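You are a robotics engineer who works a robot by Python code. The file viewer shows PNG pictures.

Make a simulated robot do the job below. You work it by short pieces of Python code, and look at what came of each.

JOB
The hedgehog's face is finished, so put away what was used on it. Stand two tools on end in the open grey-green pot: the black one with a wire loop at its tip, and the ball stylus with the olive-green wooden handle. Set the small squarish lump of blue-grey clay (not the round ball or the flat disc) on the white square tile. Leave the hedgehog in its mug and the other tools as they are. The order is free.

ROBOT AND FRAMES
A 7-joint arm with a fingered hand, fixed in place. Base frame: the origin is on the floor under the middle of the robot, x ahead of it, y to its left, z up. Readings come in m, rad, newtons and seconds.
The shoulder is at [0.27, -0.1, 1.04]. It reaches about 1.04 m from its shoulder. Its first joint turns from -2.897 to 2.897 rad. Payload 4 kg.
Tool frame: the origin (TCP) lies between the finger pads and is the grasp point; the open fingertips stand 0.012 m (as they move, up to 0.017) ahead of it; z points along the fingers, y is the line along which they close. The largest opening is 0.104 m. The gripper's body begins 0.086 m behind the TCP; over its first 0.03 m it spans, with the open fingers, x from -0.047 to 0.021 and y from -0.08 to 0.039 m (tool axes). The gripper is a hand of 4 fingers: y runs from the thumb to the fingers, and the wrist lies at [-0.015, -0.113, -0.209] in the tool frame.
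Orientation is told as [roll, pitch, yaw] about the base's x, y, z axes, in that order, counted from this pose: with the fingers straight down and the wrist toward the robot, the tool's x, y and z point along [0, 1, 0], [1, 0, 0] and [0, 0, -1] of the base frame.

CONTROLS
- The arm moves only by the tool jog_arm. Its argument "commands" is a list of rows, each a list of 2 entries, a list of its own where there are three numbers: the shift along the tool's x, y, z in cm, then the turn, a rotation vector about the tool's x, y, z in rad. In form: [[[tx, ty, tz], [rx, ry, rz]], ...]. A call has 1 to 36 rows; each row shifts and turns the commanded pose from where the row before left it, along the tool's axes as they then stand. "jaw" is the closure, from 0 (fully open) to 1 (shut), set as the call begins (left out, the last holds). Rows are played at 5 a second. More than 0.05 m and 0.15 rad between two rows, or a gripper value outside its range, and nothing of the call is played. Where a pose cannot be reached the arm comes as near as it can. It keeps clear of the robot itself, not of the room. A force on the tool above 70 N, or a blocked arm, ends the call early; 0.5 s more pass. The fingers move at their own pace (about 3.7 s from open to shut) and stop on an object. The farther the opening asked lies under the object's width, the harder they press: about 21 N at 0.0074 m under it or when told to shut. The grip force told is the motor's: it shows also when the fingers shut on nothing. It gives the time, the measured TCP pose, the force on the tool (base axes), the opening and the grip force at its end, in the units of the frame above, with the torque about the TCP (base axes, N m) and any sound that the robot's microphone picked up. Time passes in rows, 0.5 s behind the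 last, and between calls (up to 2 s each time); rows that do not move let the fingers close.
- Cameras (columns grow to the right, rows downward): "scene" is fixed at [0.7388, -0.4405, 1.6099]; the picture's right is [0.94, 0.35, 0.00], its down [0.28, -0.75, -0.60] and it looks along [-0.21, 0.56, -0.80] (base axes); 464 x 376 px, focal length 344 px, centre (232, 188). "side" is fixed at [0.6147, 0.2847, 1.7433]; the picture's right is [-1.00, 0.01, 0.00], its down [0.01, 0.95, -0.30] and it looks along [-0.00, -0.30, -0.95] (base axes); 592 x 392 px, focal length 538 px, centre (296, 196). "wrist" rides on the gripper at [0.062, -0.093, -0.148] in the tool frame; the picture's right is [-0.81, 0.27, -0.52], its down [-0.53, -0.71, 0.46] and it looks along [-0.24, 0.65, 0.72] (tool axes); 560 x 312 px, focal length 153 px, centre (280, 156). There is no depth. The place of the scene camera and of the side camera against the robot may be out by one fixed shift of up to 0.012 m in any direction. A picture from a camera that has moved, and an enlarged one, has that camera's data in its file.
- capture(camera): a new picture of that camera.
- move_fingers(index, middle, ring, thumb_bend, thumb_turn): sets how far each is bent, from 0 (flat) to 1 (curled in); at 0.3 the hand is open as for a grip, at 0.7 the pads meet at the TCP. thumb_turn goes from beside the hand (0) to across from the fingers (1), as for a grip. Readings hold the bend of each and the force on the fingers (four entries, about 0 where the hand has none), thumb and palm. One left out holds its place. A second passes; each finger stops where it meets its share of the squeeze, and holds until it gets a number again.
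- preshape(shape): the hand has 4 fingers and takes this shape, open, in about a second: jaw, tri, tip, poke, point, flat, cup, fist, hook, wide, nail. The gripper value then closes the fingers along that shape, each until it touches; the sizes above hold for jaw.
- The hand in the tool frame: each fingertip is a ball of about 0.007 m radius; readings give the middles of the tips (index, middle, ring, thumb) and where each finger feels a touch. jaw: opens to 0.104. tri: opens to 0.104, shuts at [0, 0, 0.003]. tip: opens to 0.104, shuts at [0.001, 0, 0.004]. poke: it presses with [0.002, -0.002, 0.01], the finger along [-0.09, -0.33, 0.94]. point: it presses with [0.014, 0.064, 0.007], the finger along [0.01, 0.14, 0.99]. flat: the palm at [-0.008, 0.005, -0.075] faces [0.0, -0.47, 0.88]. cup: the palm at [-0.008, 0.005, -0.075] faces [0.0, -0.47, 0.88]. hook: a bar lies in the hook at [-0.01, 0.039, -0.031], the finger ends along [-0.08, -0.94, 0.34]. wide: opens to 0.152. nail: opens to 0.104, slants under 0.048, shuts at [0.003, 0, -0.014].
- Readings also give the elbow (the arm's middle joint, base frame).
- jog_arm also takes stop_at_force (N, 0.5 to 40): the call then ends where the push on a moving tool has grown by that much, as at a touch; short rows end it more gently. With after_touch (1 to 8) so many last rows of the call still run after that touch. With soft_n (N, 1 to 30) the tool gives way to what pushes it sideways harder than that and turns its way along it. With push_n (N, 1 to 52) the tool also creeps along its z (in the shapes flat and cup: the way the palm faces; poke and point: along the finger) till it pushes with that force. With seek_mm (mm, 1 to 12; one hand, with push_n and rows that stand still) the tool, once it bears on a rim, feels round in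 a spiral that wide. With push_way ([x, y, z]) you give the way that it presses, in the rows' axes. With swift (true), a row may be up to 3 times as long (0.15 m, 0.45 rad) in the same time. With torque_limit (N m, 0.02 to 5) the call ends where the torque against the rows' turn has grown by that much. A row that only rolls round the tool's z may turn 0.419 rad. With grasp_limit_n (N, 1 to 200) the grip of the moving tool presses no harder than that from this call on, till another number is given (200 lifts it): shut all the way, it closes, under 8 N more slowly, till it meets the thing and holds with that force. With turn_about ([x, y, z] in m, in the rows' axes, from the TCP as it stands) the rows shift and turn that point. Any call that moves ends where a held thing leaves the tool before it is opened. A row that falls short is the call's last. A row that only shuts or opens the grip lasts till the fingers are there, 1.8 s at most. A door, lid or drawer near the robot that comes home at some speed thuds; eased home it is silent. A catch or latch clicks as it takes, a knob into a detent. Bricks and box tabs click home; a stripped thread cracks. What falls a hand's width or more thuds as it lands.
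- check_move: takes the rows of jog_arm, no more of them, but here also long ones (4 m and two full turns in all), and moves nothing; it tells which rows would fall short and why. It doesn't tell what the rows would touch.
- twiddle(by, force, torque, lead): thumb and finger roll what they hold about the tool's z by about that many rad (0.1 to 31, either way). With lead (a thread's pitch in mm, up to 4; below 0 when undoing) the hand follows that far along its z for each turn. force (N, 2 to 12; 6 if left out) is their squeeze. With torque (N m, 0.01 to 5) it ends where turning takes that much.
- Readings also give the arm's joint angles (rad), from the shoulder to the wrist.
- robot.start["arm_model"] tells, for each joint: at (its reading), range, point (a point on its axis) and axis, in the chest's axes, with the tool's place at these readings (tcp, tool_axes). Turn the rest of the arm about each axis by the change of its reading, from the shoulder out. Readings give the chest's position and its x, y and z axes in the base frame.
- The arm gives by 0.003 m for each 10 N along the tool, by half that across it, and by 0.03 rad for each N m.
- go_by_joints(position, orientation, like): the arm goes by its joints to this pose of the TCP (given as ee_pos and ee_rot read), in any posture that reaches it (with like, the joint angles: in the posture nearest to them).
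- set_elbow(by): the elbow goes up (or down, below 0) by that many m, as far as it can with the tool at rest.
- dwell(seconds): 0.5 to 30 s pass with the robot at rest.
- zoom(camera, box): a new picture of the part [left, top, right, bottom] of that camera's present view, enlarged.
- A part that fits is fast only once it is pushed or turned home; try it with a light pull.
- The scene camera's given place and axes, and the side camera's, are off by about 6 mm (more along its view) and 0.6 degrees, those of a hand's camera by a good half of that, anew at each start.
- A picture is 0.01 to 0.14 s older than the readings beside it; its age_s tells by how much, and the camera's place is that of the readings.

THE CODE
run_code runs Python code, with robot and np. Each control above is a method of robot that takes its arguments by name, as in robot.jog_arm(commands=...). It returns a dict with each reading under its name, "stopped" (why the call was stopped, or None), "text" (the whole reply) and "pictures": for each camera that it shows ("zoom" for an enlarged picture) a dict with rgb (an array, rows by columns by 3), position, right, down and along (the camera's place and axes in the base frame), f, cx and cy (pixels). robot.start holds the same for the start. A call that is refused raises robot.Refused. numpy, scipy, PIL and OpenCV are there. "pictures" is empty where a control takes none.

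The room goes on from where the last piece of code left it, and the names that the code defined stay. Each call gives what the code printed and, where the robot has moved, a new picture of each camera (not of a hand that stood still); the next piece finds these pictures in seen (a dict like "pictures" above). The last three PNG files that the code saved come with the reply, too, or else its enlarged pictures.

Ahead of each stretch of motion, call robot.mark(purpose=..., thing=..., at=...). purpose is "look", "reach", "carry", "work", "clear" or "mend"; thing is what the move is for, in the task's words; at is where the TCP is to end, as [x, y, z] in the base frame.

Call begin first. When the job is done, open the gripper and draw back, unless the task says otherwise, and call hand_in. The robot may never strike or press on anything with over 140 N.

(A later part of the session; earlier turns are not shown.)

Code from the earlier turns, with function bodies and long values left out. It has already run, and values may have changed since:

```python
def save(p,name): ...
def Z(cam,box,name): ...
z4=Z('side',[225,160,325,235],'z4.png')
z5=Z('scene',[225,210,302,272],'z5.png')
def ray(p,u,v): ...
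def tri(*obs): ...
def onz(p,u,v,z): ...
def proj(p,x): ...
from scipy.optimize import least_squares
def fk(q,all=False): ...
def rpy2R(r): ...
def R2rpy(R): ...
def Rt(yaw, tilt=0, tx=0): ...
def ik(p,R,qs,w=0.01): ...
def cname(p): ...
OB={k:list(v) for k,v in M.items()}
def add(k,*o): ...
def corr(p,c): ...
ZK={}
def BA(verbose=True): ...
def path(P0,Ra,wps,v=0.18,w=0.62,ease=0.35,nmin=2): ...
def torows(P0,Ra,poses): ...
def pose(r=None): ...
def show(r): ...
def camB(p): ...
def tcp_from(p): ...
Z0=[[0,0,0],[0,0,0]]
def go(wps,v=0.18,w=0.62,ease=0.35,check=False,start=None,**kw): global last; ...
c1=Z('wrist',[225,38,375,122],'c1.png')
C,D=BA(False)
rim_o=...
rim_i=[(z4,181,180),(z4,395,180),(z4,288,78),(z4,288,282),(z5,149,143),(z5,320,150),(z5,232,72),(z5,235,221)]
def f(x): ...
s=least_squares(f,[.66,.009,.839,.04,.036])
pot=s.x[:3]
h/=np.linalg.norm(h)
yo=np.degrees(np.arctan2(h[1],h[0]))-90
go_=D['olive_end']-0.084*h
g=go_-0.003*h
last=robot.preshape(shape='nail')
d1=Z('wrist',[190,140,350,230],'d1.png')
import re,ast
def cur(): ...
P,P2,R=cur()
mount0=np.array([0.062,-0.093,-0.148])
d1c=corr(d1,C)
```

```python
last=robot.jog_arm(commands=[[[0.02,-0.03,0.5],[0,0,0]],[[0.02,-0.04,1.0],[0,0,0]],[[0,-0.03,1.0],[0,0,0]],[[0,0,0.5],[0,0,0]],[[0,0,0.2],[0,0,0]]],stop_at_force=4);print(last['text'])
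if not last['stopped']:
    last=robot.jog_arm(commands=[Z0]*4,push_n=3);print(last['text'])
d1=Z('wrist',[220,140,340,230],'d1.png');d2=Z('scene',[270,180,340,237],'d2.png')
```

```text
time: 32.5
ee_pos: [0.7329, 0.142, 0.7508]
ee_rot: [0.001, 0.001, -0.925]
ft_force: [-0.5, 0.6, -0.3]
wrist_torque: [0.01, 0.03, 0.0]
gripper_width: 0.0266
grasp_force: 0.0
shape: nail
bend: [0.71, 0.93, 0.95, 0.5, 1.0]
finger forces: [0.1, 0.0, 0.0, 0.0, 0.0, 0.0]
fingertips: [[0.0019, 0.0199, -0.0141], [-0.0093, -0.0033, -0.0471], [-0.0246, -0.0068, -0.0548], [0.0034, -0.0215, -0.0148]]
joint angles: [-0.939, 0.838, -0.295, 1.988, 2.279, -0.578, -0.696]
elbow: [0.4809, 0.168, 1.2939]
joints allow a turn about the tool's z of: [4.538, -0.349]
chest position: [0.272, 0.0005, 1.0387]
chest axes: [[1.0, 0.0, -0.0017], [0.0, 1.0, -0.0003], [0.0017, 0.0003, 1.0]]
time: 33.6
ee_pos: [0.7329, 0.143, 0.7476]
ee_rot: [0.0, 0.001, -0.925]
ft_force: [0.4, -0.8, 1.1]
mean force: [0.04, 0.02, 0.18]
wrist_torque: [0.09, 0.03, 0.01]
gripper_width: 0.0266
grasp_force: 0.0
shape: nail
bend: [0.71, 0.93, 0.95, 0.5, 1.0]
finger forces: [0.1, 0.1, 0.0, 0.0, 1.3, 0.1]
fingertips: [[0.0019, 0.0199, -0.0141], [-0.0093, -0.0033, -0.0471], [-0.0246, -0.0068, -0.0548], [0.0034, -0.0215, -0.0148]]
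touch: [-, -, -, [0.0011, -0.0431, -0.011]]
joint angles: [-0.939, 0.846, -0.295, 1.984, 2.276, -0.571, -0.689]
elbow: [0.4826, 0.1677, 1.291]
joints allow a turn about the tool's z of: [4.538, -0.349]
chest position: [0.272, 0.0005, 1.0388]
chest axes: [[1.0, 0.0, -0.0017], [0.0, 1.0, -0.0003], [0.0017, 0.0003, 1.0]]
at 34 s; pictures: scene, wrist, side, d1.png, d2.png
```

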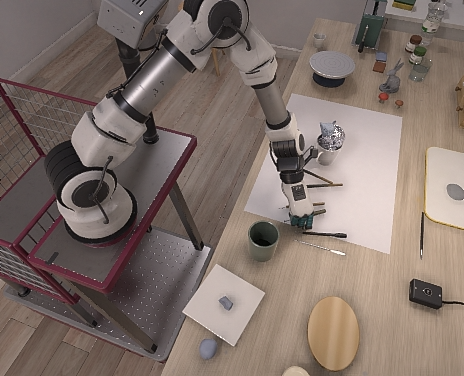

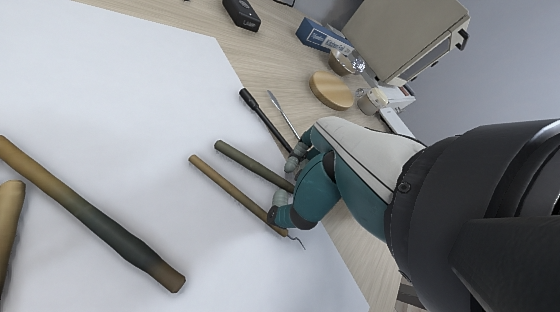

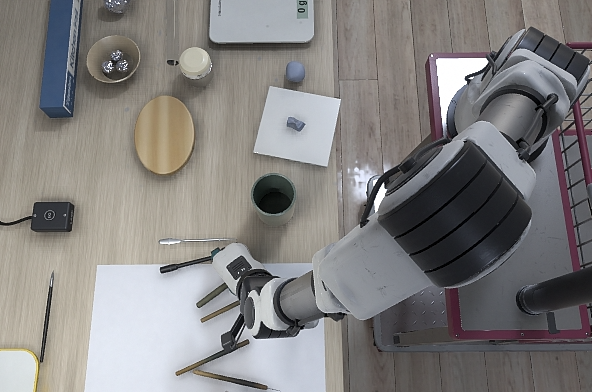

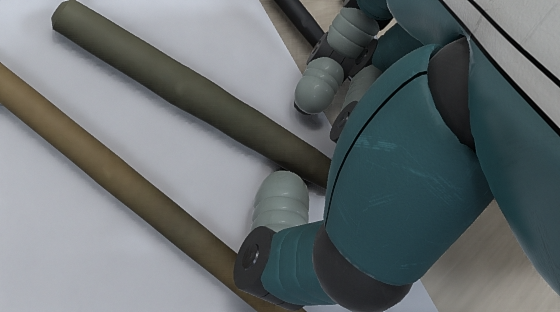

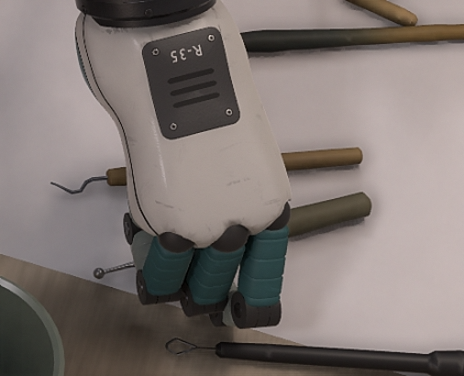

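```python
last=robot.jog_arm(commands=[[[0,0.05,-0.08],[0,0,0]],[[0,0.05,0],[0,0,0]]],jaw=0.84);print(last['text'])
last=robot.jog_arm(commands=[Z0]*5,push_n=3);print(last['text'])
d1=Z('wrist',[220,140,340,230],'d1.png');d2=Z('scene',[270,180,340,237],'d2.png')
```

```text
time: 34.9
ee_pos: [0.7325, 0.1415, 0.7478]
ee_rot: [0.001, 0.001, -0.925]
ft_force: [-1.0, -1.6, 0.2]
wrist_torque: [0.03, 0.03, -0.02]
gripper_width: 0.017
grasp_force: 0.1
shape: nail
bend: [0.73, 0.95, 0.97, 0.5, 1.0]
finger forces: [0.0, 0.0, 0.1, 0.0, 0.0, 0.0]
fingertips: [[0.0027, 0.0147, -0.0141], [-0.008, -0.0048, -0.0497], [-0.0255, -0.0081, -0.0591], [0.0012, -0.0164, -0.0155]]
joint angles: [-0.939, 0.845, -0.295, 1.986, 2.276, -0.572, -0.689]
elbow: [0.4845, 0.1668, 1.2945]
joints allow a turn about the tool's z of: [4.538, -0.349]
chest position: [0.272, 0.0005, 1.0388]
chest axes: [[1.0, 0.0, -0.0017], [0.0, 1.0, -0.0003], [0.0017, 0.0003, 1.0]]
time: 36.3
ee_pos: [0.7323, 0.1409, 0.7429]
ee_rot: [0.001, 0.001, -0.925]
ft_force: [-0.2, 0.7, 0.0]
mean force: [-0.16, -0.01, 0.11]
wrist_torque: [0.01, 0.02, 0.01]
gripper_width: 0.0169
grasp_force: 0.0
shape: nail
bend: [0.73, 0.93, 0.95, 0.5, 1.0]
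finger forces: [0.0, 0.1, 0.0, 0.0, 0.0, 0.0]
fingertips: [[0.0027, 0.0154, -0.0141], [-0.008, -0.0037, -0.0463], [-0.0249, -0.0064, -0.0556], [0.0029, -0.0168, -0.0154]]
joint angles: [-0.939, 0.853, -0.295, 1.984, 2.272, -0.567, -0.682]
elbow: [0.4834, 0.1678, 1.2882]
joints allow a turn about the tool's z of: [4.538, -0.349]
chest position: [0.272, 0.0005, 1.0388]
chest axes: [[1.0, 0.0, -0.0017], [0.0, 1.0, -0.0003], [0.0017, 0.0003, 1.0]]
at 36 s; pictures: scene, wrist, side, d1.png, d2.png
```

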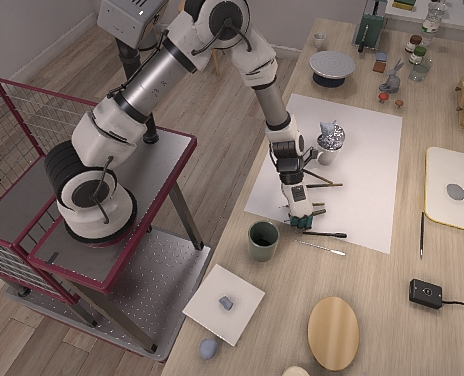

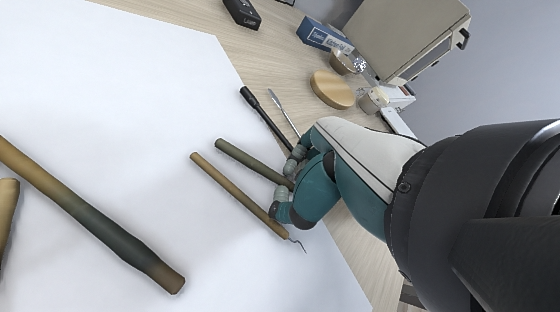

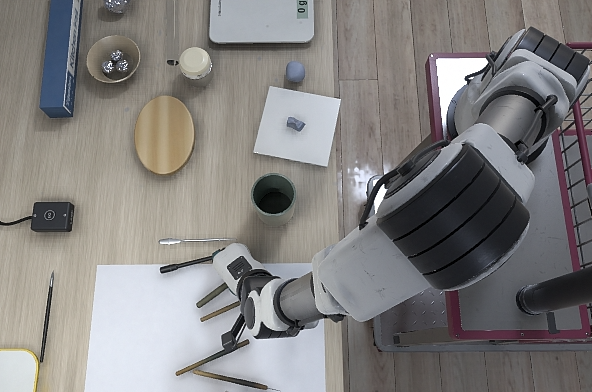

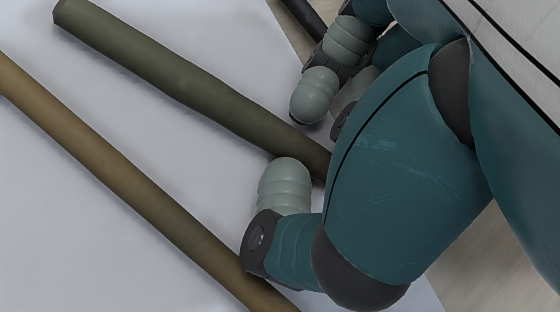

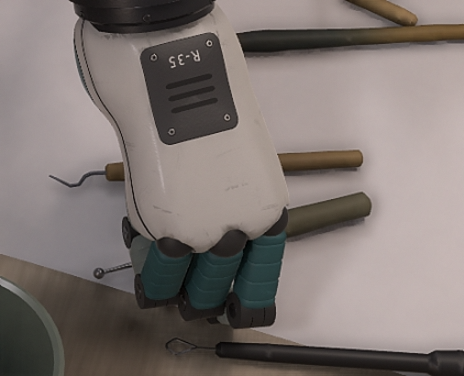

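```python
last=robot.jog_arm(commands=[Z0]*2,push_n=3);print(last['text'])
last=robot.jog_arm(commands=[Z0]*2,jaw=1.0,grasp_limit_n=5,push_n=3);print(last['text'])
d1=Z('wrist',[220,140,340,230],'d1.png')
```

```text
time: 37.1
ee_pos: [0.7322, 0.1398, 0.7448]
ee_rot: [0.001, 0.0, -0.925]
ft_force: [-0.7, 0.1, 4.5]
mean force: [0.11, -0.35, 1.69]
wrist_torque: [0.0, -0.03, -0.02]
gripper_width: 0.0175
grasp_force: 0.1
shape: nail
bend: [0.73, 0.93, 0.95, 0.5, 1.0]
finger forces: [0.0, 0.1, 0.0, 0.0, 0.0, 0.0]
fingertips: [[0.003, 0.016, -0.0134], [-0.008, -0.0037, -0.0463], [-0.0249, -0.0064, -0.0556], [0.0029, -0.0168, -0.0154]]
joint angles: [-0.941, 0.855, -0.297, 1.984, 2.269, -0.564, -0.679]
elbow: [0.4839, 0.1718, 1.2883]
joints allow a turn about the tool's z of: [4.538, -0.349]
chest position: [0.2719, 0.0005, 1.0388]
chest axes: [[1.0, 0.0, -0.0016], [0.0, 1.0, -0.0003], [0.0016, 0.0003, 1.0]]
time: 38.8
ee_pos: [0.7324, 0.1396, 0.7446]
ee_rot: [0.001, 0.0, -0.925]
ft_force: [0.6, -1.2, 2.8]
mean force: [0.21, -1.29, 1.99]
wrist_torque: [-0.04, -0.02, -0.03]
gripper_width: 0.0095
grasp_force: 5.0
shape: nail
bend: [0.75, 0.97, 0.99, 0.5, 1.0]
finger forces: [2.3, 0.0, 0.1, 0.0, 2.4, 0.0]
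fingertips: [[0.0029, 0.0112, -0.0152], [-0.0082, -0.0031, -0.0535], [-0.025, -0.0068, -0.0614], [0.0031, -0.0119, -0.0165]]
touch: [[0.0031, 0.0055, -0.0142], -, -, [0.0028, -0.0057, -0.0149]]
joint angles: [-0.939, 0.855, -0.297, 1.984, 2.269, -0.564, -0.679]
elbow: [0.4839, 0.1718, 1.2883]
joints allow a turn about the tool's z of: [4.538, -0.349]
chest position: [0.2719, 0.0004, 1.0388]
chest axes: [[1.0, 0.0, -0.0017], [0.0, 1.0, -0.0002], [0.0017, 0.0002, 1.0]]
at 40 s; pictures: scene, wrist, side, d1.png
```

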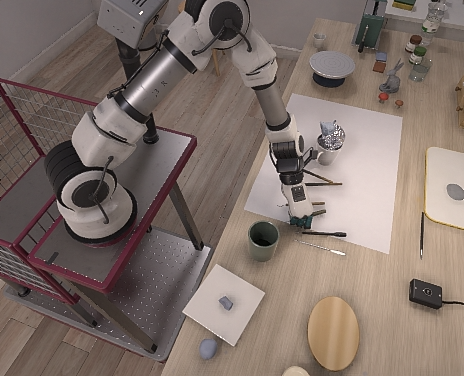

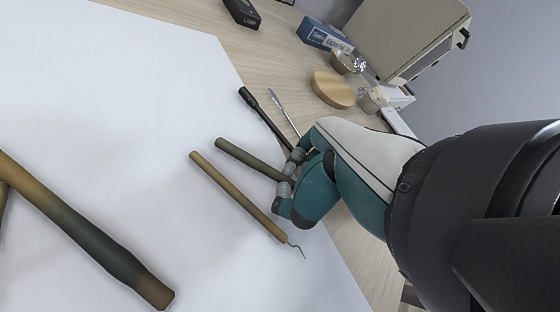

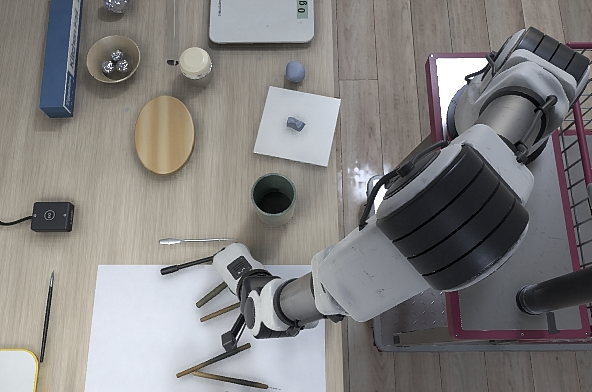

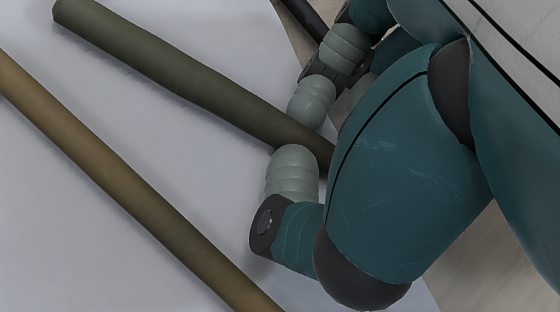

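```python
e1=Z('scene',[225,85,425,262],'e1.png');e2=Z('side',[80,225,340,392],'e2.png');e3=Z('wrist',[255,155,325,210],'e3.png')
for k in ('paper','paper2','paper3','black_end','dk_end','dk_end2','needle'): print(k,proj(corr(e1,C),D[k]),proj(corr(e2,C),D[k]))
```

```text
paper [ 59.9192 266.3766] [551.9353  99.7145]
paper2 [161.8006  17.314 ] [571.509  967.2441]
paper3 [396.4159  68.5718] [-47.4993 971.037 ]
black_end [278.0723 320.3047] [182.495  115.3335]
dk_end [176.442  215.9084] [385.3463 276.6264]
dk_end2 [269.4245 211.1447] [218.7873 351.2954]
needle [153.1523 166.3376] [457.4195 389.1171]
at 40 s; pictures: e1.png, e2.png, e3.png
```

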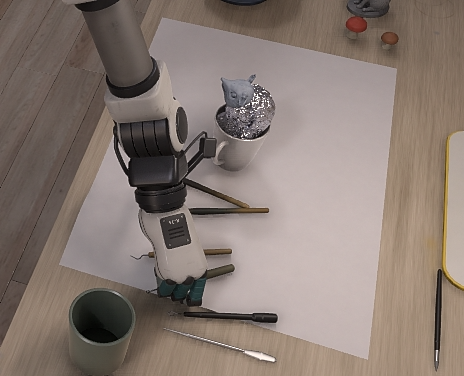

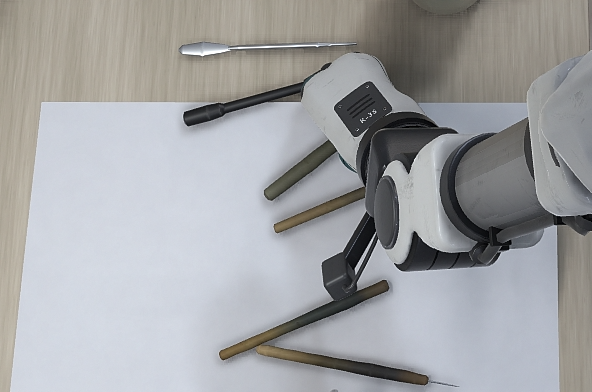

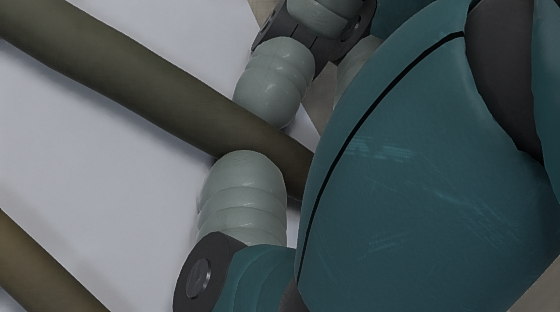

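```python
robot.mark(purpose='carry',thing='ball stylus with the olive-green wooden handle',at=[0.648,0.003,0.838])
last=robot.jog_arm(commands=[[[0,0,-d],[0,0,0]] for d in (0.3,0.6,0.8,0.8,0.8,0.8)]);print(last['text'])
d1=Z('wrist',[200,125,340,230],'d1.png');d2=Z('scene',[270,175,340,232],'d2.png');e2=Z('side',[150,235,330,392],'e2.png')
```

```text
time: 41.2
ee_pos: [0.7332, 0.1405, 0.7829]
ee_rot: [0.0, 0.001, -0.925]
ft_force: [0.7, -0.2, -0.5]
wrist_torque: [0.02, 0.0, 0.01]
gripper_width: 0.0091
grasp_force: 5.0
shape: nail
bend: [0.74, 0.99, 1.0, 0.5, 1.0]
finger forces: [2.7, 0.1, 0.1, 0.0, 2.8, 0.0]
fingertips: [[0.0028, 0.0108, -0.0143], [-0.0081, -0.0028, -0.0574], [-0.0246, -0.0048, -0.0643], [0.0031, -0.0119, -0.0165]]
touch: [[0.0029, 0.0045, -0.0138], -, -, [0.0024, -0.006, -0.0156]]
joint angles: [-0.915, 0.761, -0.265, 2.002, 2.285, -0.632, -0.738]
elbow: [0.4741, 0.1468, 1.3196]
joints allow a turn about the tool's z of: [4.538, -0.349]
chest position: [0.272, 0.0004, 1.0388]
chest axes: [[1.0, 0.0, -0.0017], [0.0, 1.0, -0.0002], [0.0017, 0.0002, 1.0]]
at 41 s; pictures: scene, wrist, side, d1.png, d2.png, e2.png
```

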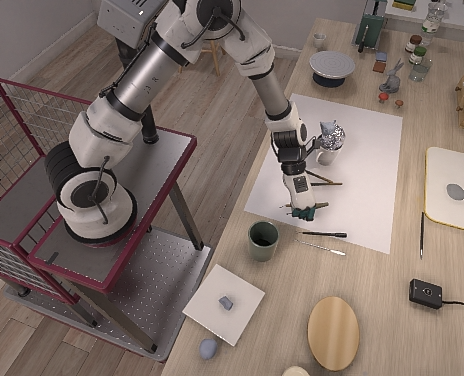

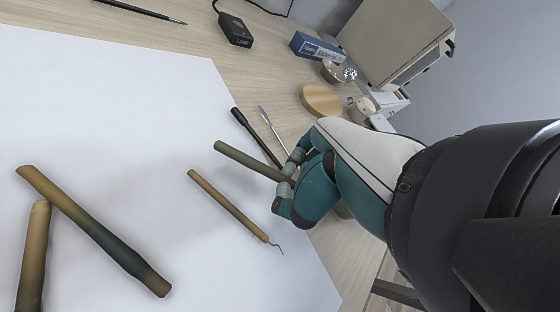

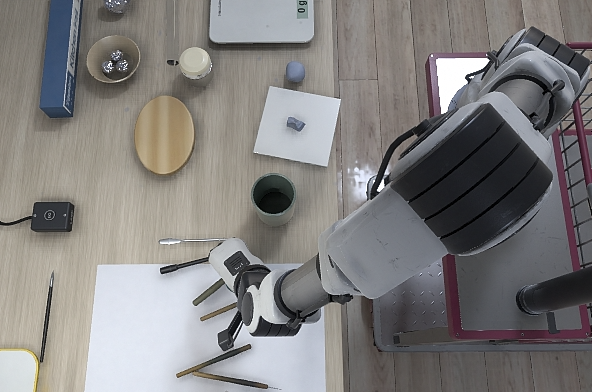

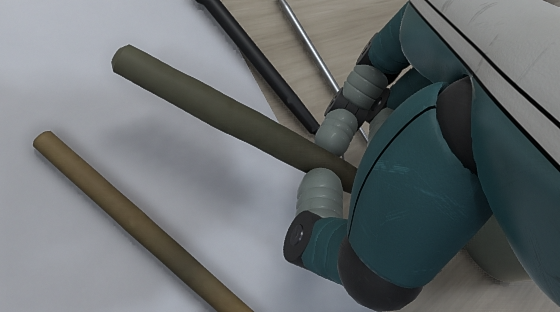

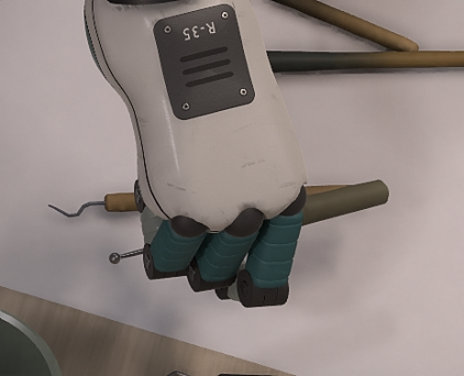

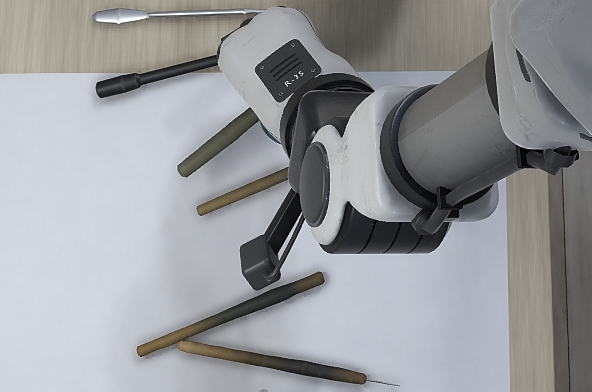

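```python
P,P2,R=cur();Pm=(P+2*P2)/3;print(P,P2)
e,res=tri((corr(d1,C),121,58),(corr(d2,C),385,191),(corr(e2,C),182,171));eo=R.T@(e-Pm);print(e,res,eo)
gp=np.array([0.003,-0.0007,-0.0145])
def potpose(yaw,tilt,fwd,lat,z):
    R=Rt(yaw,tilt);f=-Rt(yaw)[:,0];G=np.r_[pot[:2],z]+fwd*f+lat*R[:,1];return G-R@gp,R
W=[([0.728,0.13,0.865],Rt(-53,-18)),([0.695,0.07,0.955],Rt(-51,-52)),potpose(-50,-66,0.019,0.005,0.955),potpose(-50,-66,0.019,0.005,0.915)]
ps=path(Pm,R,W,0.15,0.55);q=np.array(last['joint angles'])
for p,Rr in ps:
    b=p+Rr@eo;q,er=ik(p,Rr,q);print(p,b,round(np.linalg.norm(b[:2]-pot[:2]),3),q.round(2),fk(q,True)[2][5])
print(robot.check_move(commands=torows(Pm,R,ps))['text'])
```

```text
[0.7332 0.1405 0.7829] [0.7319 0.1413 0.7826]
[0.8004 0.1944 0.7921] [0.0011, 0.0012, 0.0005] [ 0.0864 -0.0016 -0.0093]
[0.7323 0.1409 0.784 ] [0.8003 0.1942 0.7929] 0.231 [-0.91  0.77 -0.26  2.    2.29 -0.63 -0.75] [0.6529 0.2229 0.9934]
[0.7317 0.1395 0.794 ] [0.8    0.193  0.7996] 0.23 [-0.88  0.75 -0.23  1.98  2.32 -0.69 -0.82] [0.6587 0.2264 1.0038]
[0.7305 0.1365 0.8166] [0.799  0.1901 0.8147] 0.227 [-0.84  0.72 -0.19  1.93  2.39 -0.81 -0.96] [0.6719 0.2343 1.0261]
[0.7288 0.1324 0.8437] [0.7967 0.1856 0.8326] 0.222 [-0.8   0.69 -0.15  1.87  2.45 -0.96 -1.11] [0.6878 0.2436 1.0506]
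[0.7256 0.1259 0.8671] [0.792  0.1783 0.8469] 0.214 [-0.78  0.68 -0.13  1.82  2.5  -1.09 -1.23] [0.7016 0.2503 1.0691]
[0.7205 0.1163 0.8853] [0.7846 0.1674 0.8563] 0.2 [-0.76  0.68 -0.12  1.78  2.52 -1.2  -1.34] [0.7126 0.2537 1.0802]
[0.7146 0.1056 0.9016] [0.7755 0.1549 0.864 ] 0.185 [-0.75  0.68 -0.11  1.75  2.53 -1.3  -1.43] [0.7218 0.2555 1.087 ]
[0.7086 0.0948 0.9178] [0.7658 0.1417 0.872 ] 0.169 [-0.74  0.69 -0.11  1.72  2.53 -1.4  -1.51] [0.73   0.2566 1.0917]
[0.7027 0.0839 0.9339] [0.7554 0.1279 0.8805] 0.151 [-0.73  0.69 -0.11  1.7   2.52 -1.49 -1.59] [0.7371 0.2569 1.0945]
[0.6951 0.0709 0.9473] [0.7431 0.1116 0.8873] 0.131 [-0.72  0.7  -0.11  1.7   2.51 -1.56 -1.66] [0.7406 0.2537 1.0937]
[0.6832 0.052  0.9533] [0.7269 0.0897 0.8882] 0.104 [-0.72  0.69 -0.12  1.73  2.49 -1.6  -1.71] [0.737  0.2424 1.0865]
[0.668  0.0284 0.9535] [0.7077 0.0632 0.8844] 0.071 [-0.71  0.68 -0.12  1.8   2.47 -1.6  -1.73] [0.7278 0.2249 1.0748]
[0.6528 0.005  0.9514] [0.6887 0.037  0.879 ] 0.039 [-0.7   0.68 -0.13  1.87  2.45 -1.59 -1.74] [0.7176 0.2066 1.0611]
[ 0.6424 -0.011   0.941 ] [0.6757 0.019  0.8665] 0.017 [-0.69  0.69 -0.13  1.91  2.44 -1.58 -1.74] [0.7102 0.1939 1.0426]
[ 0.6391 -0.016   0.9233] [0.6716 0.0134 0.8482] 0.011 [-0.69  0.72 -0.13  1.92  2.44 -1.55 -1.72] [0.7079 0.1898 1.0222]
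[ 0.639  -0.0163  0.9132] [0.6714 0.0131 0.838 ] 0.011 [-0.69  0.74 -0.13  1.92  2.44 -1.54 -1.71] [0.7077 0.1896 1.012 ]
[ 0.639  -0.0163  0.9118] [0.6714 0.0131 0.8367] 0.011 [-0.69  0.75 -0.13  1.92  2.44 -1.53 -1.7 ] [0.7077 0.1896 1.0106]
every row is in reach
fingertips at the last pose, as now bent (base frame): [[0.656, -0.015, 0.915], [0.673, 0.018, 0.943], [0.672, 0.019, 0.961], [0.642, 0.004, 0.916]]
at 41 s; pictures: scene, wrist, side
```

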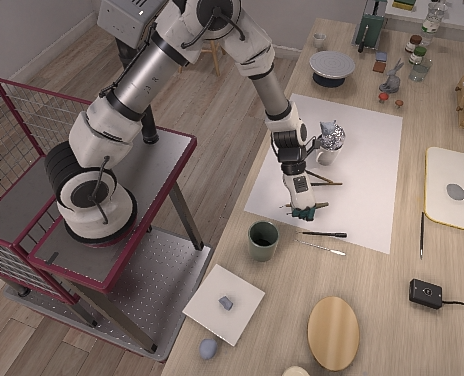

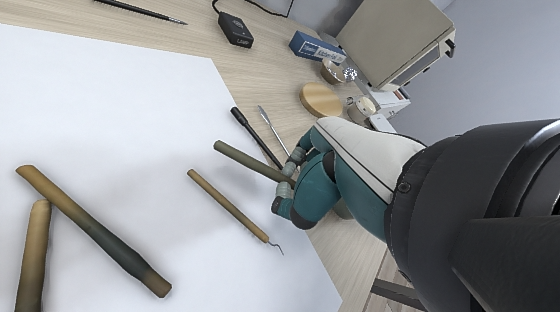

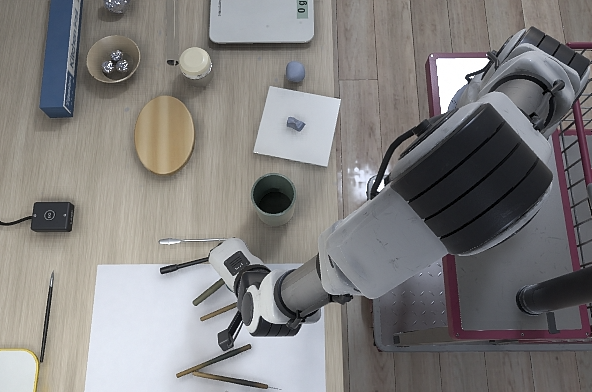

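```python
W[-1]=potpose(-50,-66,0.019,0.005,0.925)
r=go(W,v=0.15,w=0.55,start=(Pm,R))
d1=Z('wrist',[150,100,350,250],'d1.png');d2=Z('scene',[215,170,325,270],'d2.png');e2=Z('side',[220,160,340,245],'e2.png')
```

```text
time: 45.0
ee_pos: [0.6378, -0.016, 0.9231]
ee_rot: [-1.148, -0.002, -0.879]
ft_force: [0.5, -1.0, 0.0]
wrist_torque: [-0.01, 0.03, -0.02]
gripper_width: 0.0091
grasp_force: 4.9
shape: nail
bend: [0.74, 0.99, 1.0, 0.5, 1.0]
finger forces: [2.7, 0.0, 0.0, 0.0, 2.8, 0.1]
fingertips: [[0.0028, 0.0108, -0.0143], [-0.0081, -0.0028, -0.0574], [-0.0246, -0.0048, -0.0643], [0.0016, -0.0121, -0.0149]]
touch: [[0.003, 0.0053, -0.0137], -, -, [0.0033, -0.0064, -0.015]]
joint angles: [-0.682, 0.717, -0.124, 1.929, 2.438, -1.553, -1.709]
elbow: [0.5145, 0.0905, 1.3332]
joints allow a turn about the tool's z of: [1.222, -1.396]
chest position: [0.272, 0.0002, 1.0387]
chest axes: [[1.0, -0.0001, -0.0018], [0.0001, 1.0, 0.0], [0.0018, 0.0, 1.0]]
at 45 s; pictures: scene, wrist, side, d1.png, d2.png, e2.png
```

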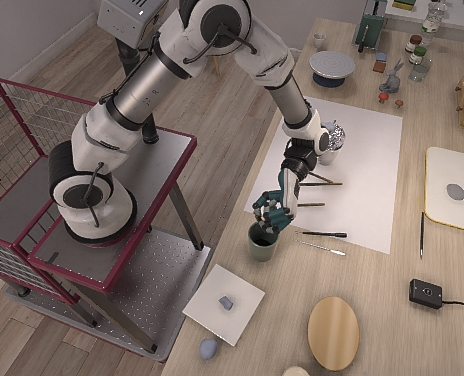

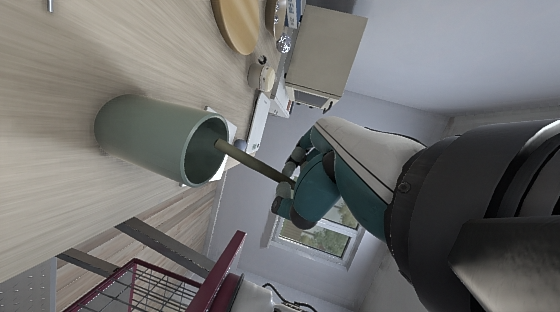

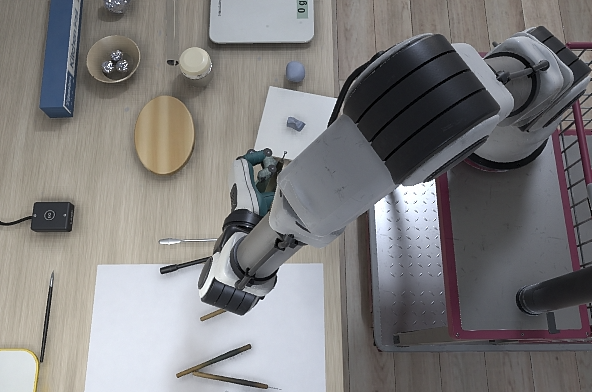

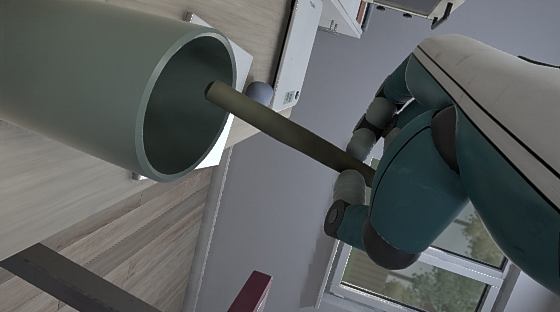

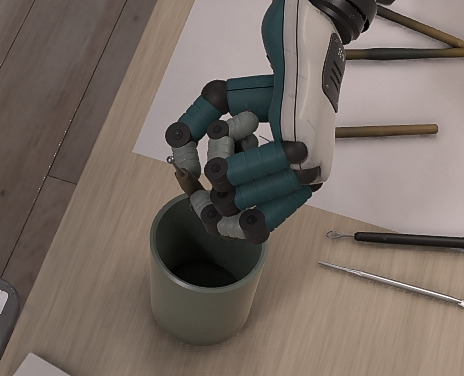

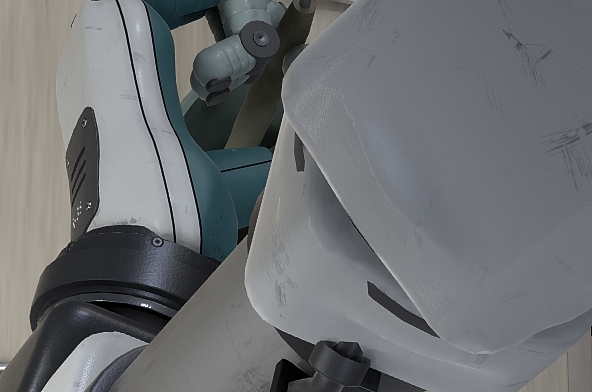

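```python
P,R=pose()
def down(R,ds): return [[(R.T@np.array([0,0,-d])).round(4).tolist(),[0,0,0]] for d in ds]
last=robot.jog_arm(commands=down(R,[0.5]*12+[0.4,0.3,0.2,0.15,0.1]),stop_at_force=2.2);print(last['text'])
d1=Z('wrist',[200,120,350,240],'d1.png');d2=Z('scene',[225,195,315,270],'d2.png')
```

```text
time: 48.7
ee_pos: [0.6377, -0.0167, 0.8506]
ee_rot: [-1.148, -0.002, -0.877]
ft_force: [0.0, -0.1, 0.0]
wrist_torque: [0.01, 0.0, 0.03]
gripper_width: 0.0091
grasp_force: 4.7
shape: nail
bend: [0.74, 0.99, 1.0, 0.5, 1.0]
finger forces: [2.7, 0.0, 0.0, 0.1, 2.9, 0.0]
fingertips: [[0.0028, 0.0108, -0.0143], [-0.0081, -0.0028, -0.0574], [-0.0246, -0.0048, -0.0643], [0.0016, -0.0121, -0.0149]]
touch: [[0.0037, 0.0054, -0.0143], -, -, [0.0038, -0.0062, -0.015]]
joint angles: [-0.677, 0.864, -0.119, 1.906, 2.447, -1.456, -1.63]
elbow: [0.5434, 0.1154, 1.2844]
joints allow a turn about the tool's z of: [1.222, -2.269]
chest position: [0.2721, 0.0003, 1.0387]
chest axes: [[1.0, 0.0, -0.0018], [0.0, 1.0, -0.0001], [0.0018, 0.0001, 1.0]]
at 49 s; pictures: scene, wrist, side, d1.png, d2.png
```

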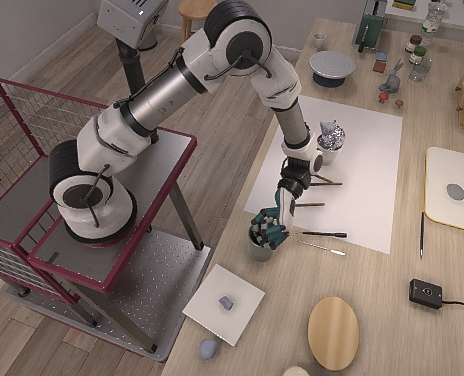

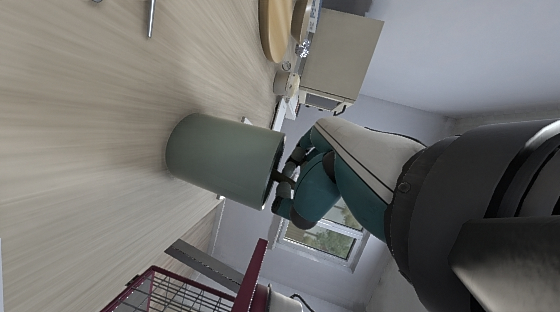

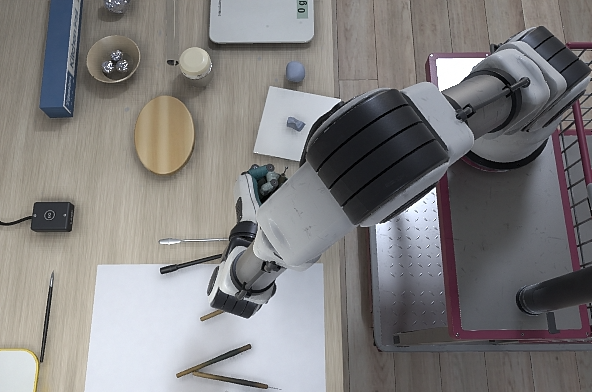

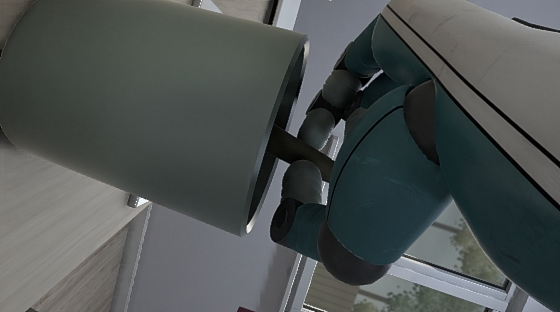

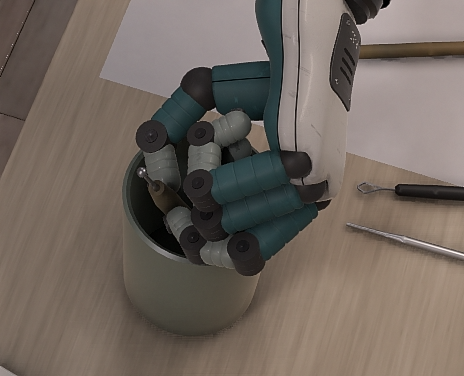

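```python
robot.mark(purpose='clear',thing='ball stylus with the olive-green wooden handle',at=[0.638,-0.016,0.851])
last=robot.jog_arm(commands=[Z0]*3,jaw=0.75);print(last['text'])
d1=Z('wrist',[200,120,350,240],'d1.png');d2=Z('scene',[225,195,315,270],'d2.png');f1=Z('scene',[285,208,362,270],'f1.png');f2=robot.zoom(camera='side',box=[150,232,250,298])['pictures']['zoom']
```

```text
time: 50.1
ee_pos: [0.6377, -0.0167, 0.8507]
ee_rot: [-1.148, -0.002, -0.877]
ft_force: [0.8, 0.6, 0.4]
mean force: [0.01, -0.07, -0.36]
wrist_torque: [-0.02, 0.02, -0.02]
gripper_width: 0.0261
grasp_force: 0.1
shape: nail
bend: [0.71, 0.93, 0.95, 0.5, 1.0]
finger forces: [0.0, 0.0, 0.0, 0.0, 0.0, 0.0]
fingertips: [[0.0024, 0.0201, -0.0142], [-0.008, -0.0035, -0.0473], [-0.0249, -0.0068, -0.0565], [0.0018, -0.0209, -0.0142]]
joint angles: [-0.677, 0.862, -0.119, 1.906, 2.447, -1.456, -1.63]
elbow: [0.5448, 0.1129, 1.2861]
joints allow a turn about the tool's z of: [1.222, -2.269]
chest position: [0.2721, 0.0003, 1.0387]
chest axes: [[1.0, 0.0, -0.0018], [0.0, 1.0, -0.0001], [0.0018, 0.0001, 1.0]]
at 50 s; pictures: scene, wrist, side, d1.png, d2.png, f1.png
```

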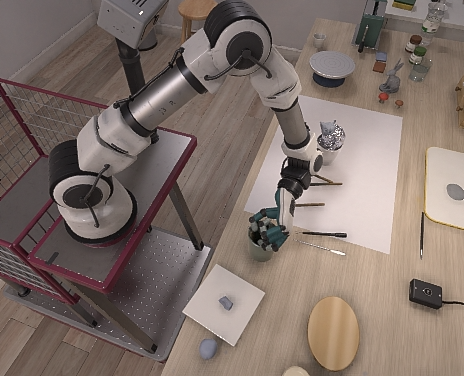

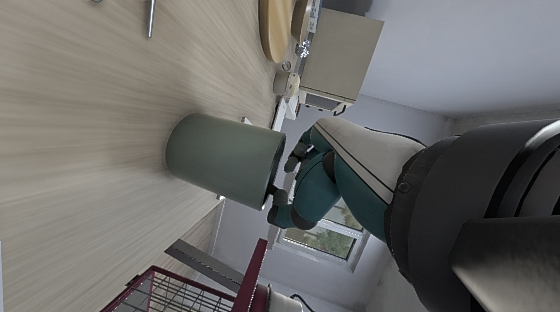

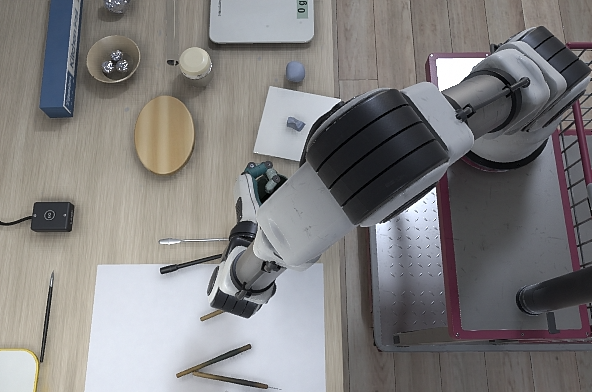

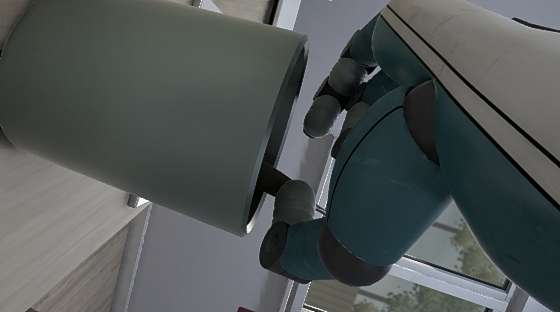

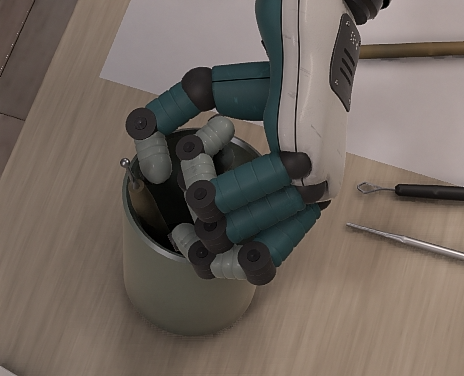

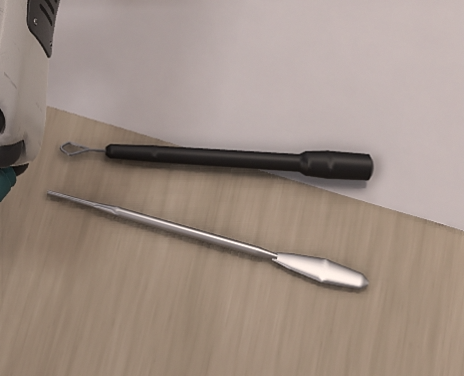

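```python
bf=onz(corr(f1,C),106,152,D['black_front'][2]);be=onz(corr(f1,C),372,168,D['black_end'][2]);print(bf,be)
hb=be-bf;hb[2]=0;hb/=np.linalg.norm(hb);yb=np.degrees(np.arctan2(hb[1],hb[0]))-90
gb=be-0.094*hb;g=gb-Rt(yb)@np.array([0.003,-0.0007,0]);print(yb,gb,g)
P,P2,R=cur();Pm=(P+2*P2)/3
robot.mark(purpose='reach',thing='black tool with a wire loop at its tip',at=[float(g[0]),float(g[1]),0.745])
W=[(Pm-0.04*R[:,2]+[0,0,0.022],R),([0.745,0.075,0.895],Rt(-67,-25)),([g[0],g[1],0.83],Rt(yb)),([g[0],g[1],0.772],Rt(yb))]
r=go(W,v=0.16,w=0.6,start=(Pm,R),jaw=0.83)
d1=Z('wrist',[190,125,350,230],'d1.png');d2=Z('scene',[235,200,360,275],'d2.png');d3=Z('side',[235,165,315,235],'d3.png')
```

```text
[0.7549 0.1003 0.7528] [0.8729 0.1306 0.759 ]
-75.55451107908442 [0.7819 0.1072 0.759 ] [0.7791 0.1058 0.759 ]
time: 54.0
ee_pos: [0.7781, 0.1064, 0.7715]
ee_rot: [-0.002, 0.004, -1.314]
ft_force: [-0.2, 0.4, -0.5]
wrist_torque: [0.0, 0.02, 0.01]
gripper_width: 0.0169
grasp_force: 0.0
shape: nail
bend: [0.72, 0.93, 0.95, 0.5, 1.0]
finger forces: [0.1, 0.0, 0.0, 0.0, 0.1, 0.0]
fingertips: [[0.0035, 0.0164, -0.0129], [-0.0093, -0.0043, -0.0481], [-0.0249, -0.0072, -0.0551], [0.0017, -0.0166, -0.0148]]
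joint angles: [-0.731, 0.852, -0.188, 1.796, 2.505, -0.843, -0.724]
elbow: [0.5331, 0.124, 1.2907]
joints allow a turn about the tool's z of: [4.189, -0.698]
chest position: [0.2721, 0.0004, 1.0387]
chest axes: [[1.0, 0.0, -0.0018], [0.0, 1.0, -0.0002], [0.0018, 0.0002, 1.0]]
at 54 s; pictures: scene, wrist, side, d1.png, d2.png, d3.png
```

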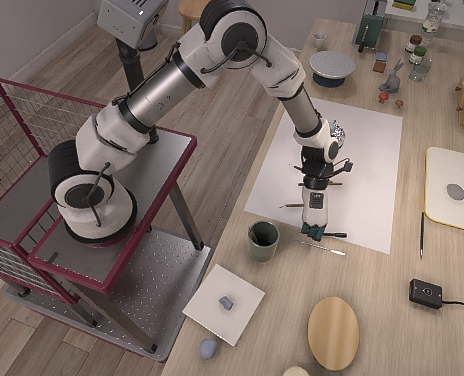

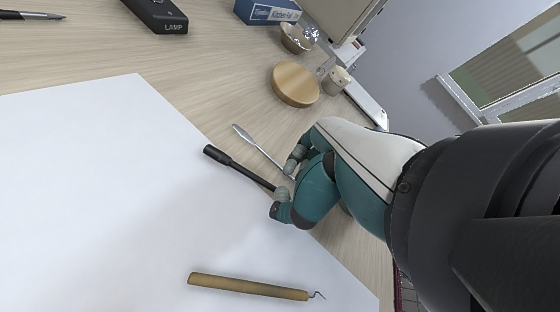

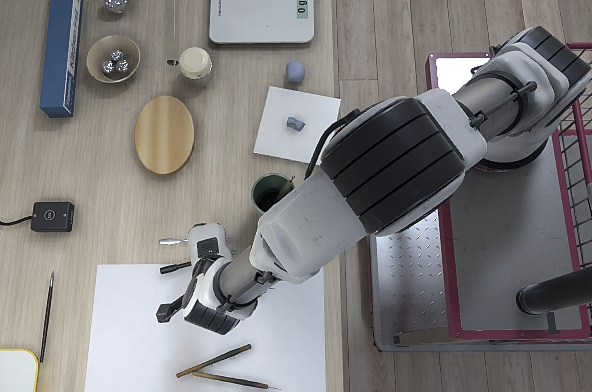

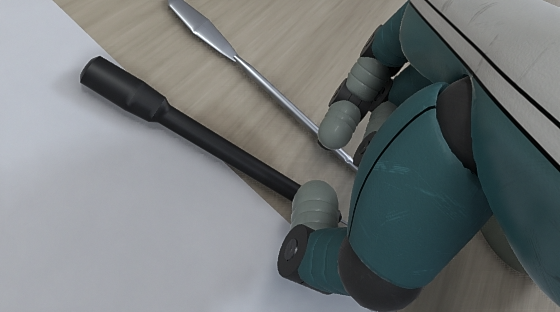

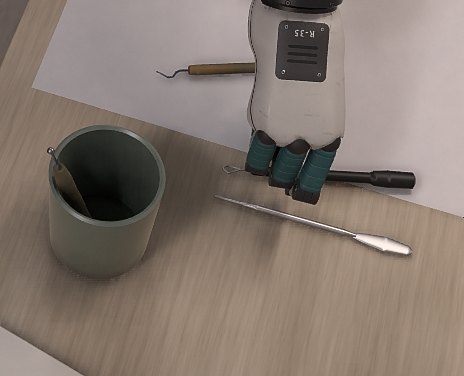

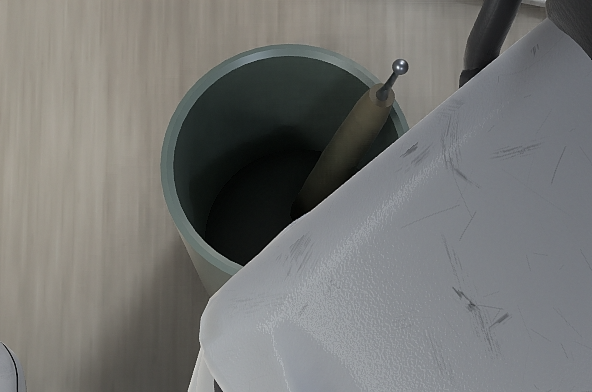

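```python
P,P2,R=cur();print(P,P2,d1['position']-R@mount0)
d1c=corr(d1,C)
for PP in (P,P2):
    print([proj(d1c,PP+R@np.array(last['fingertips'][i])).round() for i in (0,3)])
    print([(R.T@(onz(d1c,u,v,z)-PP)*1000).round(1) for u,v,z in ((88,68,.758),(200,137,.756),(292,191,.7545))], (R.T@(gb-PP)*1000).round(1))
ob,res=tri((corr(d3,C),400,67),(corr(d2,C),50,151));of,res2=tri((corr(d3,C),382,95),(corr(d2,C),59,168));print(ob,res,of,res2)
o,dd=ray(corr(d3,C),305,208)
for z in (.756,.758,.76): 
    x=onz(corr(d3,C),305,208,z);print(x,np.linalg.norm(x-ob))
```

```text
[0.7781 0.1064 0.7715] [0.7789 0.1064 0.772 ] [0.7789 0.1059 0.7707]
[array([333., 132.]), array([318., 203.])]
[array([95.5,  0.3, 13.3]), array([46.3,  0. , 15.4]), array([ 0.3,  0.6, 17. ])] [ 3.9  0.2 12.5]
[array([332., 130.]), array([317., 201.])]
[array([94.7,  0.1, 13.8]), array([45.5, -0.2, 15.9]), array([-0.5,  0.4, 17.5])] [ 3.1  0.  13. ]
[ 0.625  -0.009   0.8804] [0.0004, 0.0004] [ 0.6312 -0.0072  0.859 ] [0.0, 0.0]
[ 0.6591 -0.001   0.756 ] 0.12928700161781437
[ 0.659  -0.0004  0.758 ] 0.1273794540009501
[0.6589 0.0002 0.76  ] 0.1254775938025879
at 54 s; pictures: scene, wrist, side
```

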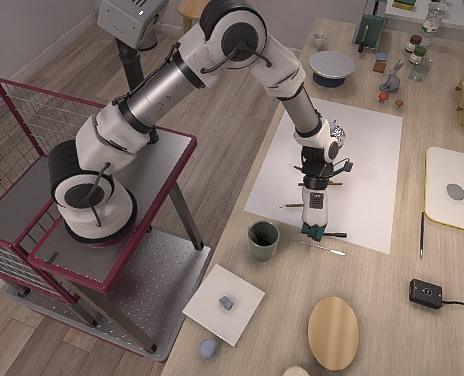

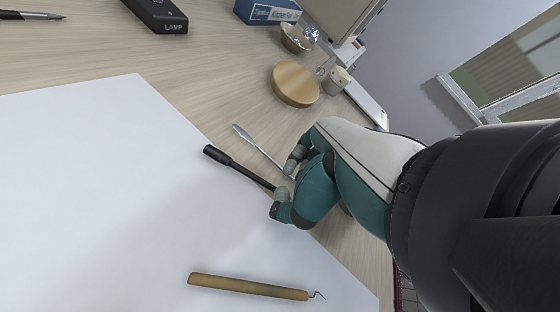

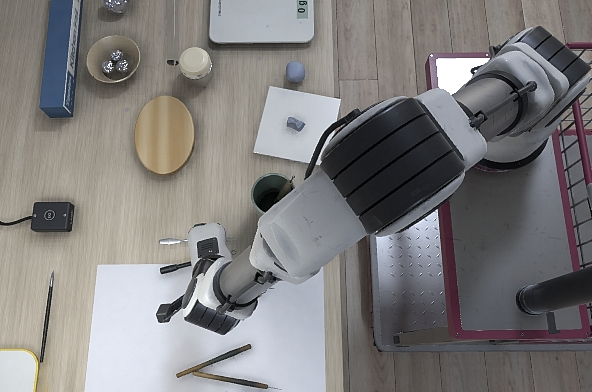

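```python
last=robot.jog_arm(commands=[[[0,0.02 if i<3 else 0,d],[0,0,0]] for i,d in enumerate([0.5,0.5,0.5,0.45,0.3,0.2,0.1,0.1,0.08,0.08,0.08,0.08,0.08])],stop_at_force=2.0);print(last['text'])
d1=Z('wrist',[235,145,335,220],'d1.png')
```

```text
time: 56.9
ee_pos: [0.7792, 0.1056, 0.7442]
ee_rot: [-0.004, 0.004, -1.314]
ft_force: [0.3, -0.5, 0.8]
wrist_torque: [-0.02, 0.0, -0.01]
gripper_width: 0.0184
grasp_force: 0.1
shape: nail
bend: [0.73, 0.93, 0.95, 0.5, 1.0]
finger forces: [0.0, 0.0, 0.1, 0.0, 0.1, 0.1]
fingertips: [[0.0031, 0.0162, -0.0143], [-0.0093, -0.0043, -0.0481], [-0.0249, -0.0072, -0.0551], [0.0017, -0.0166, -0.0148]]
joint angles: [-0.742, 0.904, -0.204, 1.785, 2.508, -0.805, -0.707]
elbow: [0.5418, 0.135, 1.271]
joints allow a turn about the tool's z of: [4.189, -3.665]
chest position: [0.2721, 0.0004, 1.0387]
chest axes: [[1.0, 0.0, -0.0018], [0.0, 1.0, -0.0002], [0.0018, 0.0002, 1.0]]
stopped in row 12: the force on the tool changed by as much as was asked; the commanded pose now lies on the row's line, as far along as the tool got
at 57 s; pictures: scene, wrist, side, d1.png
```

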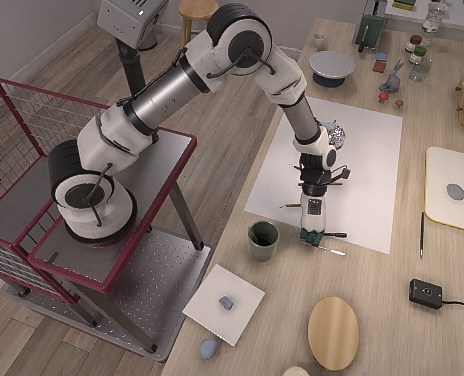

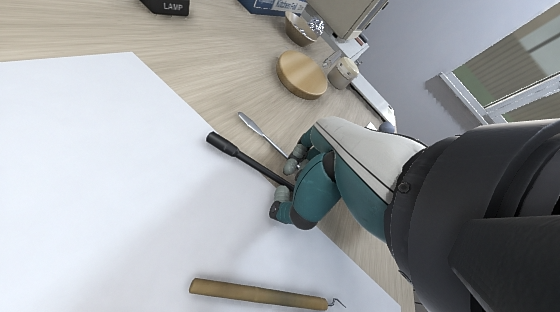

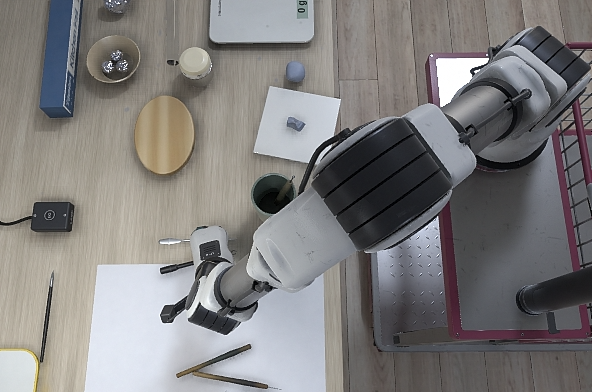

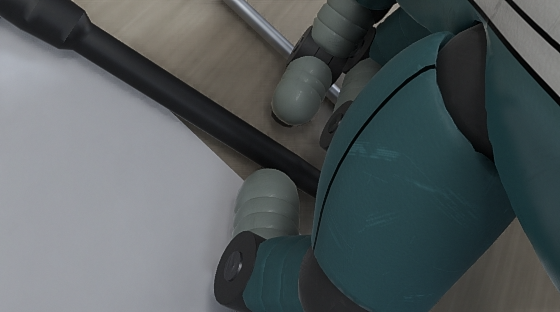

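```python
last=robot.jog_arm(commands=[Z0]*3,jaw=1.0,grasp_limit_n=5,push_n=2.5);print(last['text'])
d1=Z('wrist',[235,145,335,220],'d1.png')
```

```text
time: 59.0
ee_pos: [0.7787, 0.1064, 0.7444]
ee_rot: [-0.002, 0.004, -1.314]
ft_force: [-0.9, 0.2, 4.2]
mean force: [0.47, 0.36, 2.32]
wrist_torque: [0.01, -0.03, 0.01]
gripper_width: 0.003
grasp_force: 4.4
shape: nail
bend: [0.76, 0.99, 1.0, 0.5, 1.0]
finger forces: [6.9, 0.1, 0.0, 0.0, 4.9, 0.0]
fingertips: [[0.0041, 0.0061, -0.0137], [-0.0078, -0.0048, -0.0565], [-0.0252, -0.0063, -0.0635], [0.002, -0.0108, -0.0159]]
touch: [[0.0027, 0.0042, -0.0085], -, -, [0.0018, -0.0056, -0.0121]]
joint angles: [-0.74, 0.908, -0.202, 1.784, 2.506, -0.803, -0.705]
elbow: [0.5412, 0.1354, 1.2699]
joints allow a turn about the tool's z of: [4.189, -0.698]
chest position: [0.272, 0.0003, 1.0388]
chest axes: [[1.0, 0.0, -0.0017], [0.0, 1.0, -0.0001], [0.0017, 0.0001, 1.0]]
at 59 s; pictures: scene, wrist, side, d1.png
```

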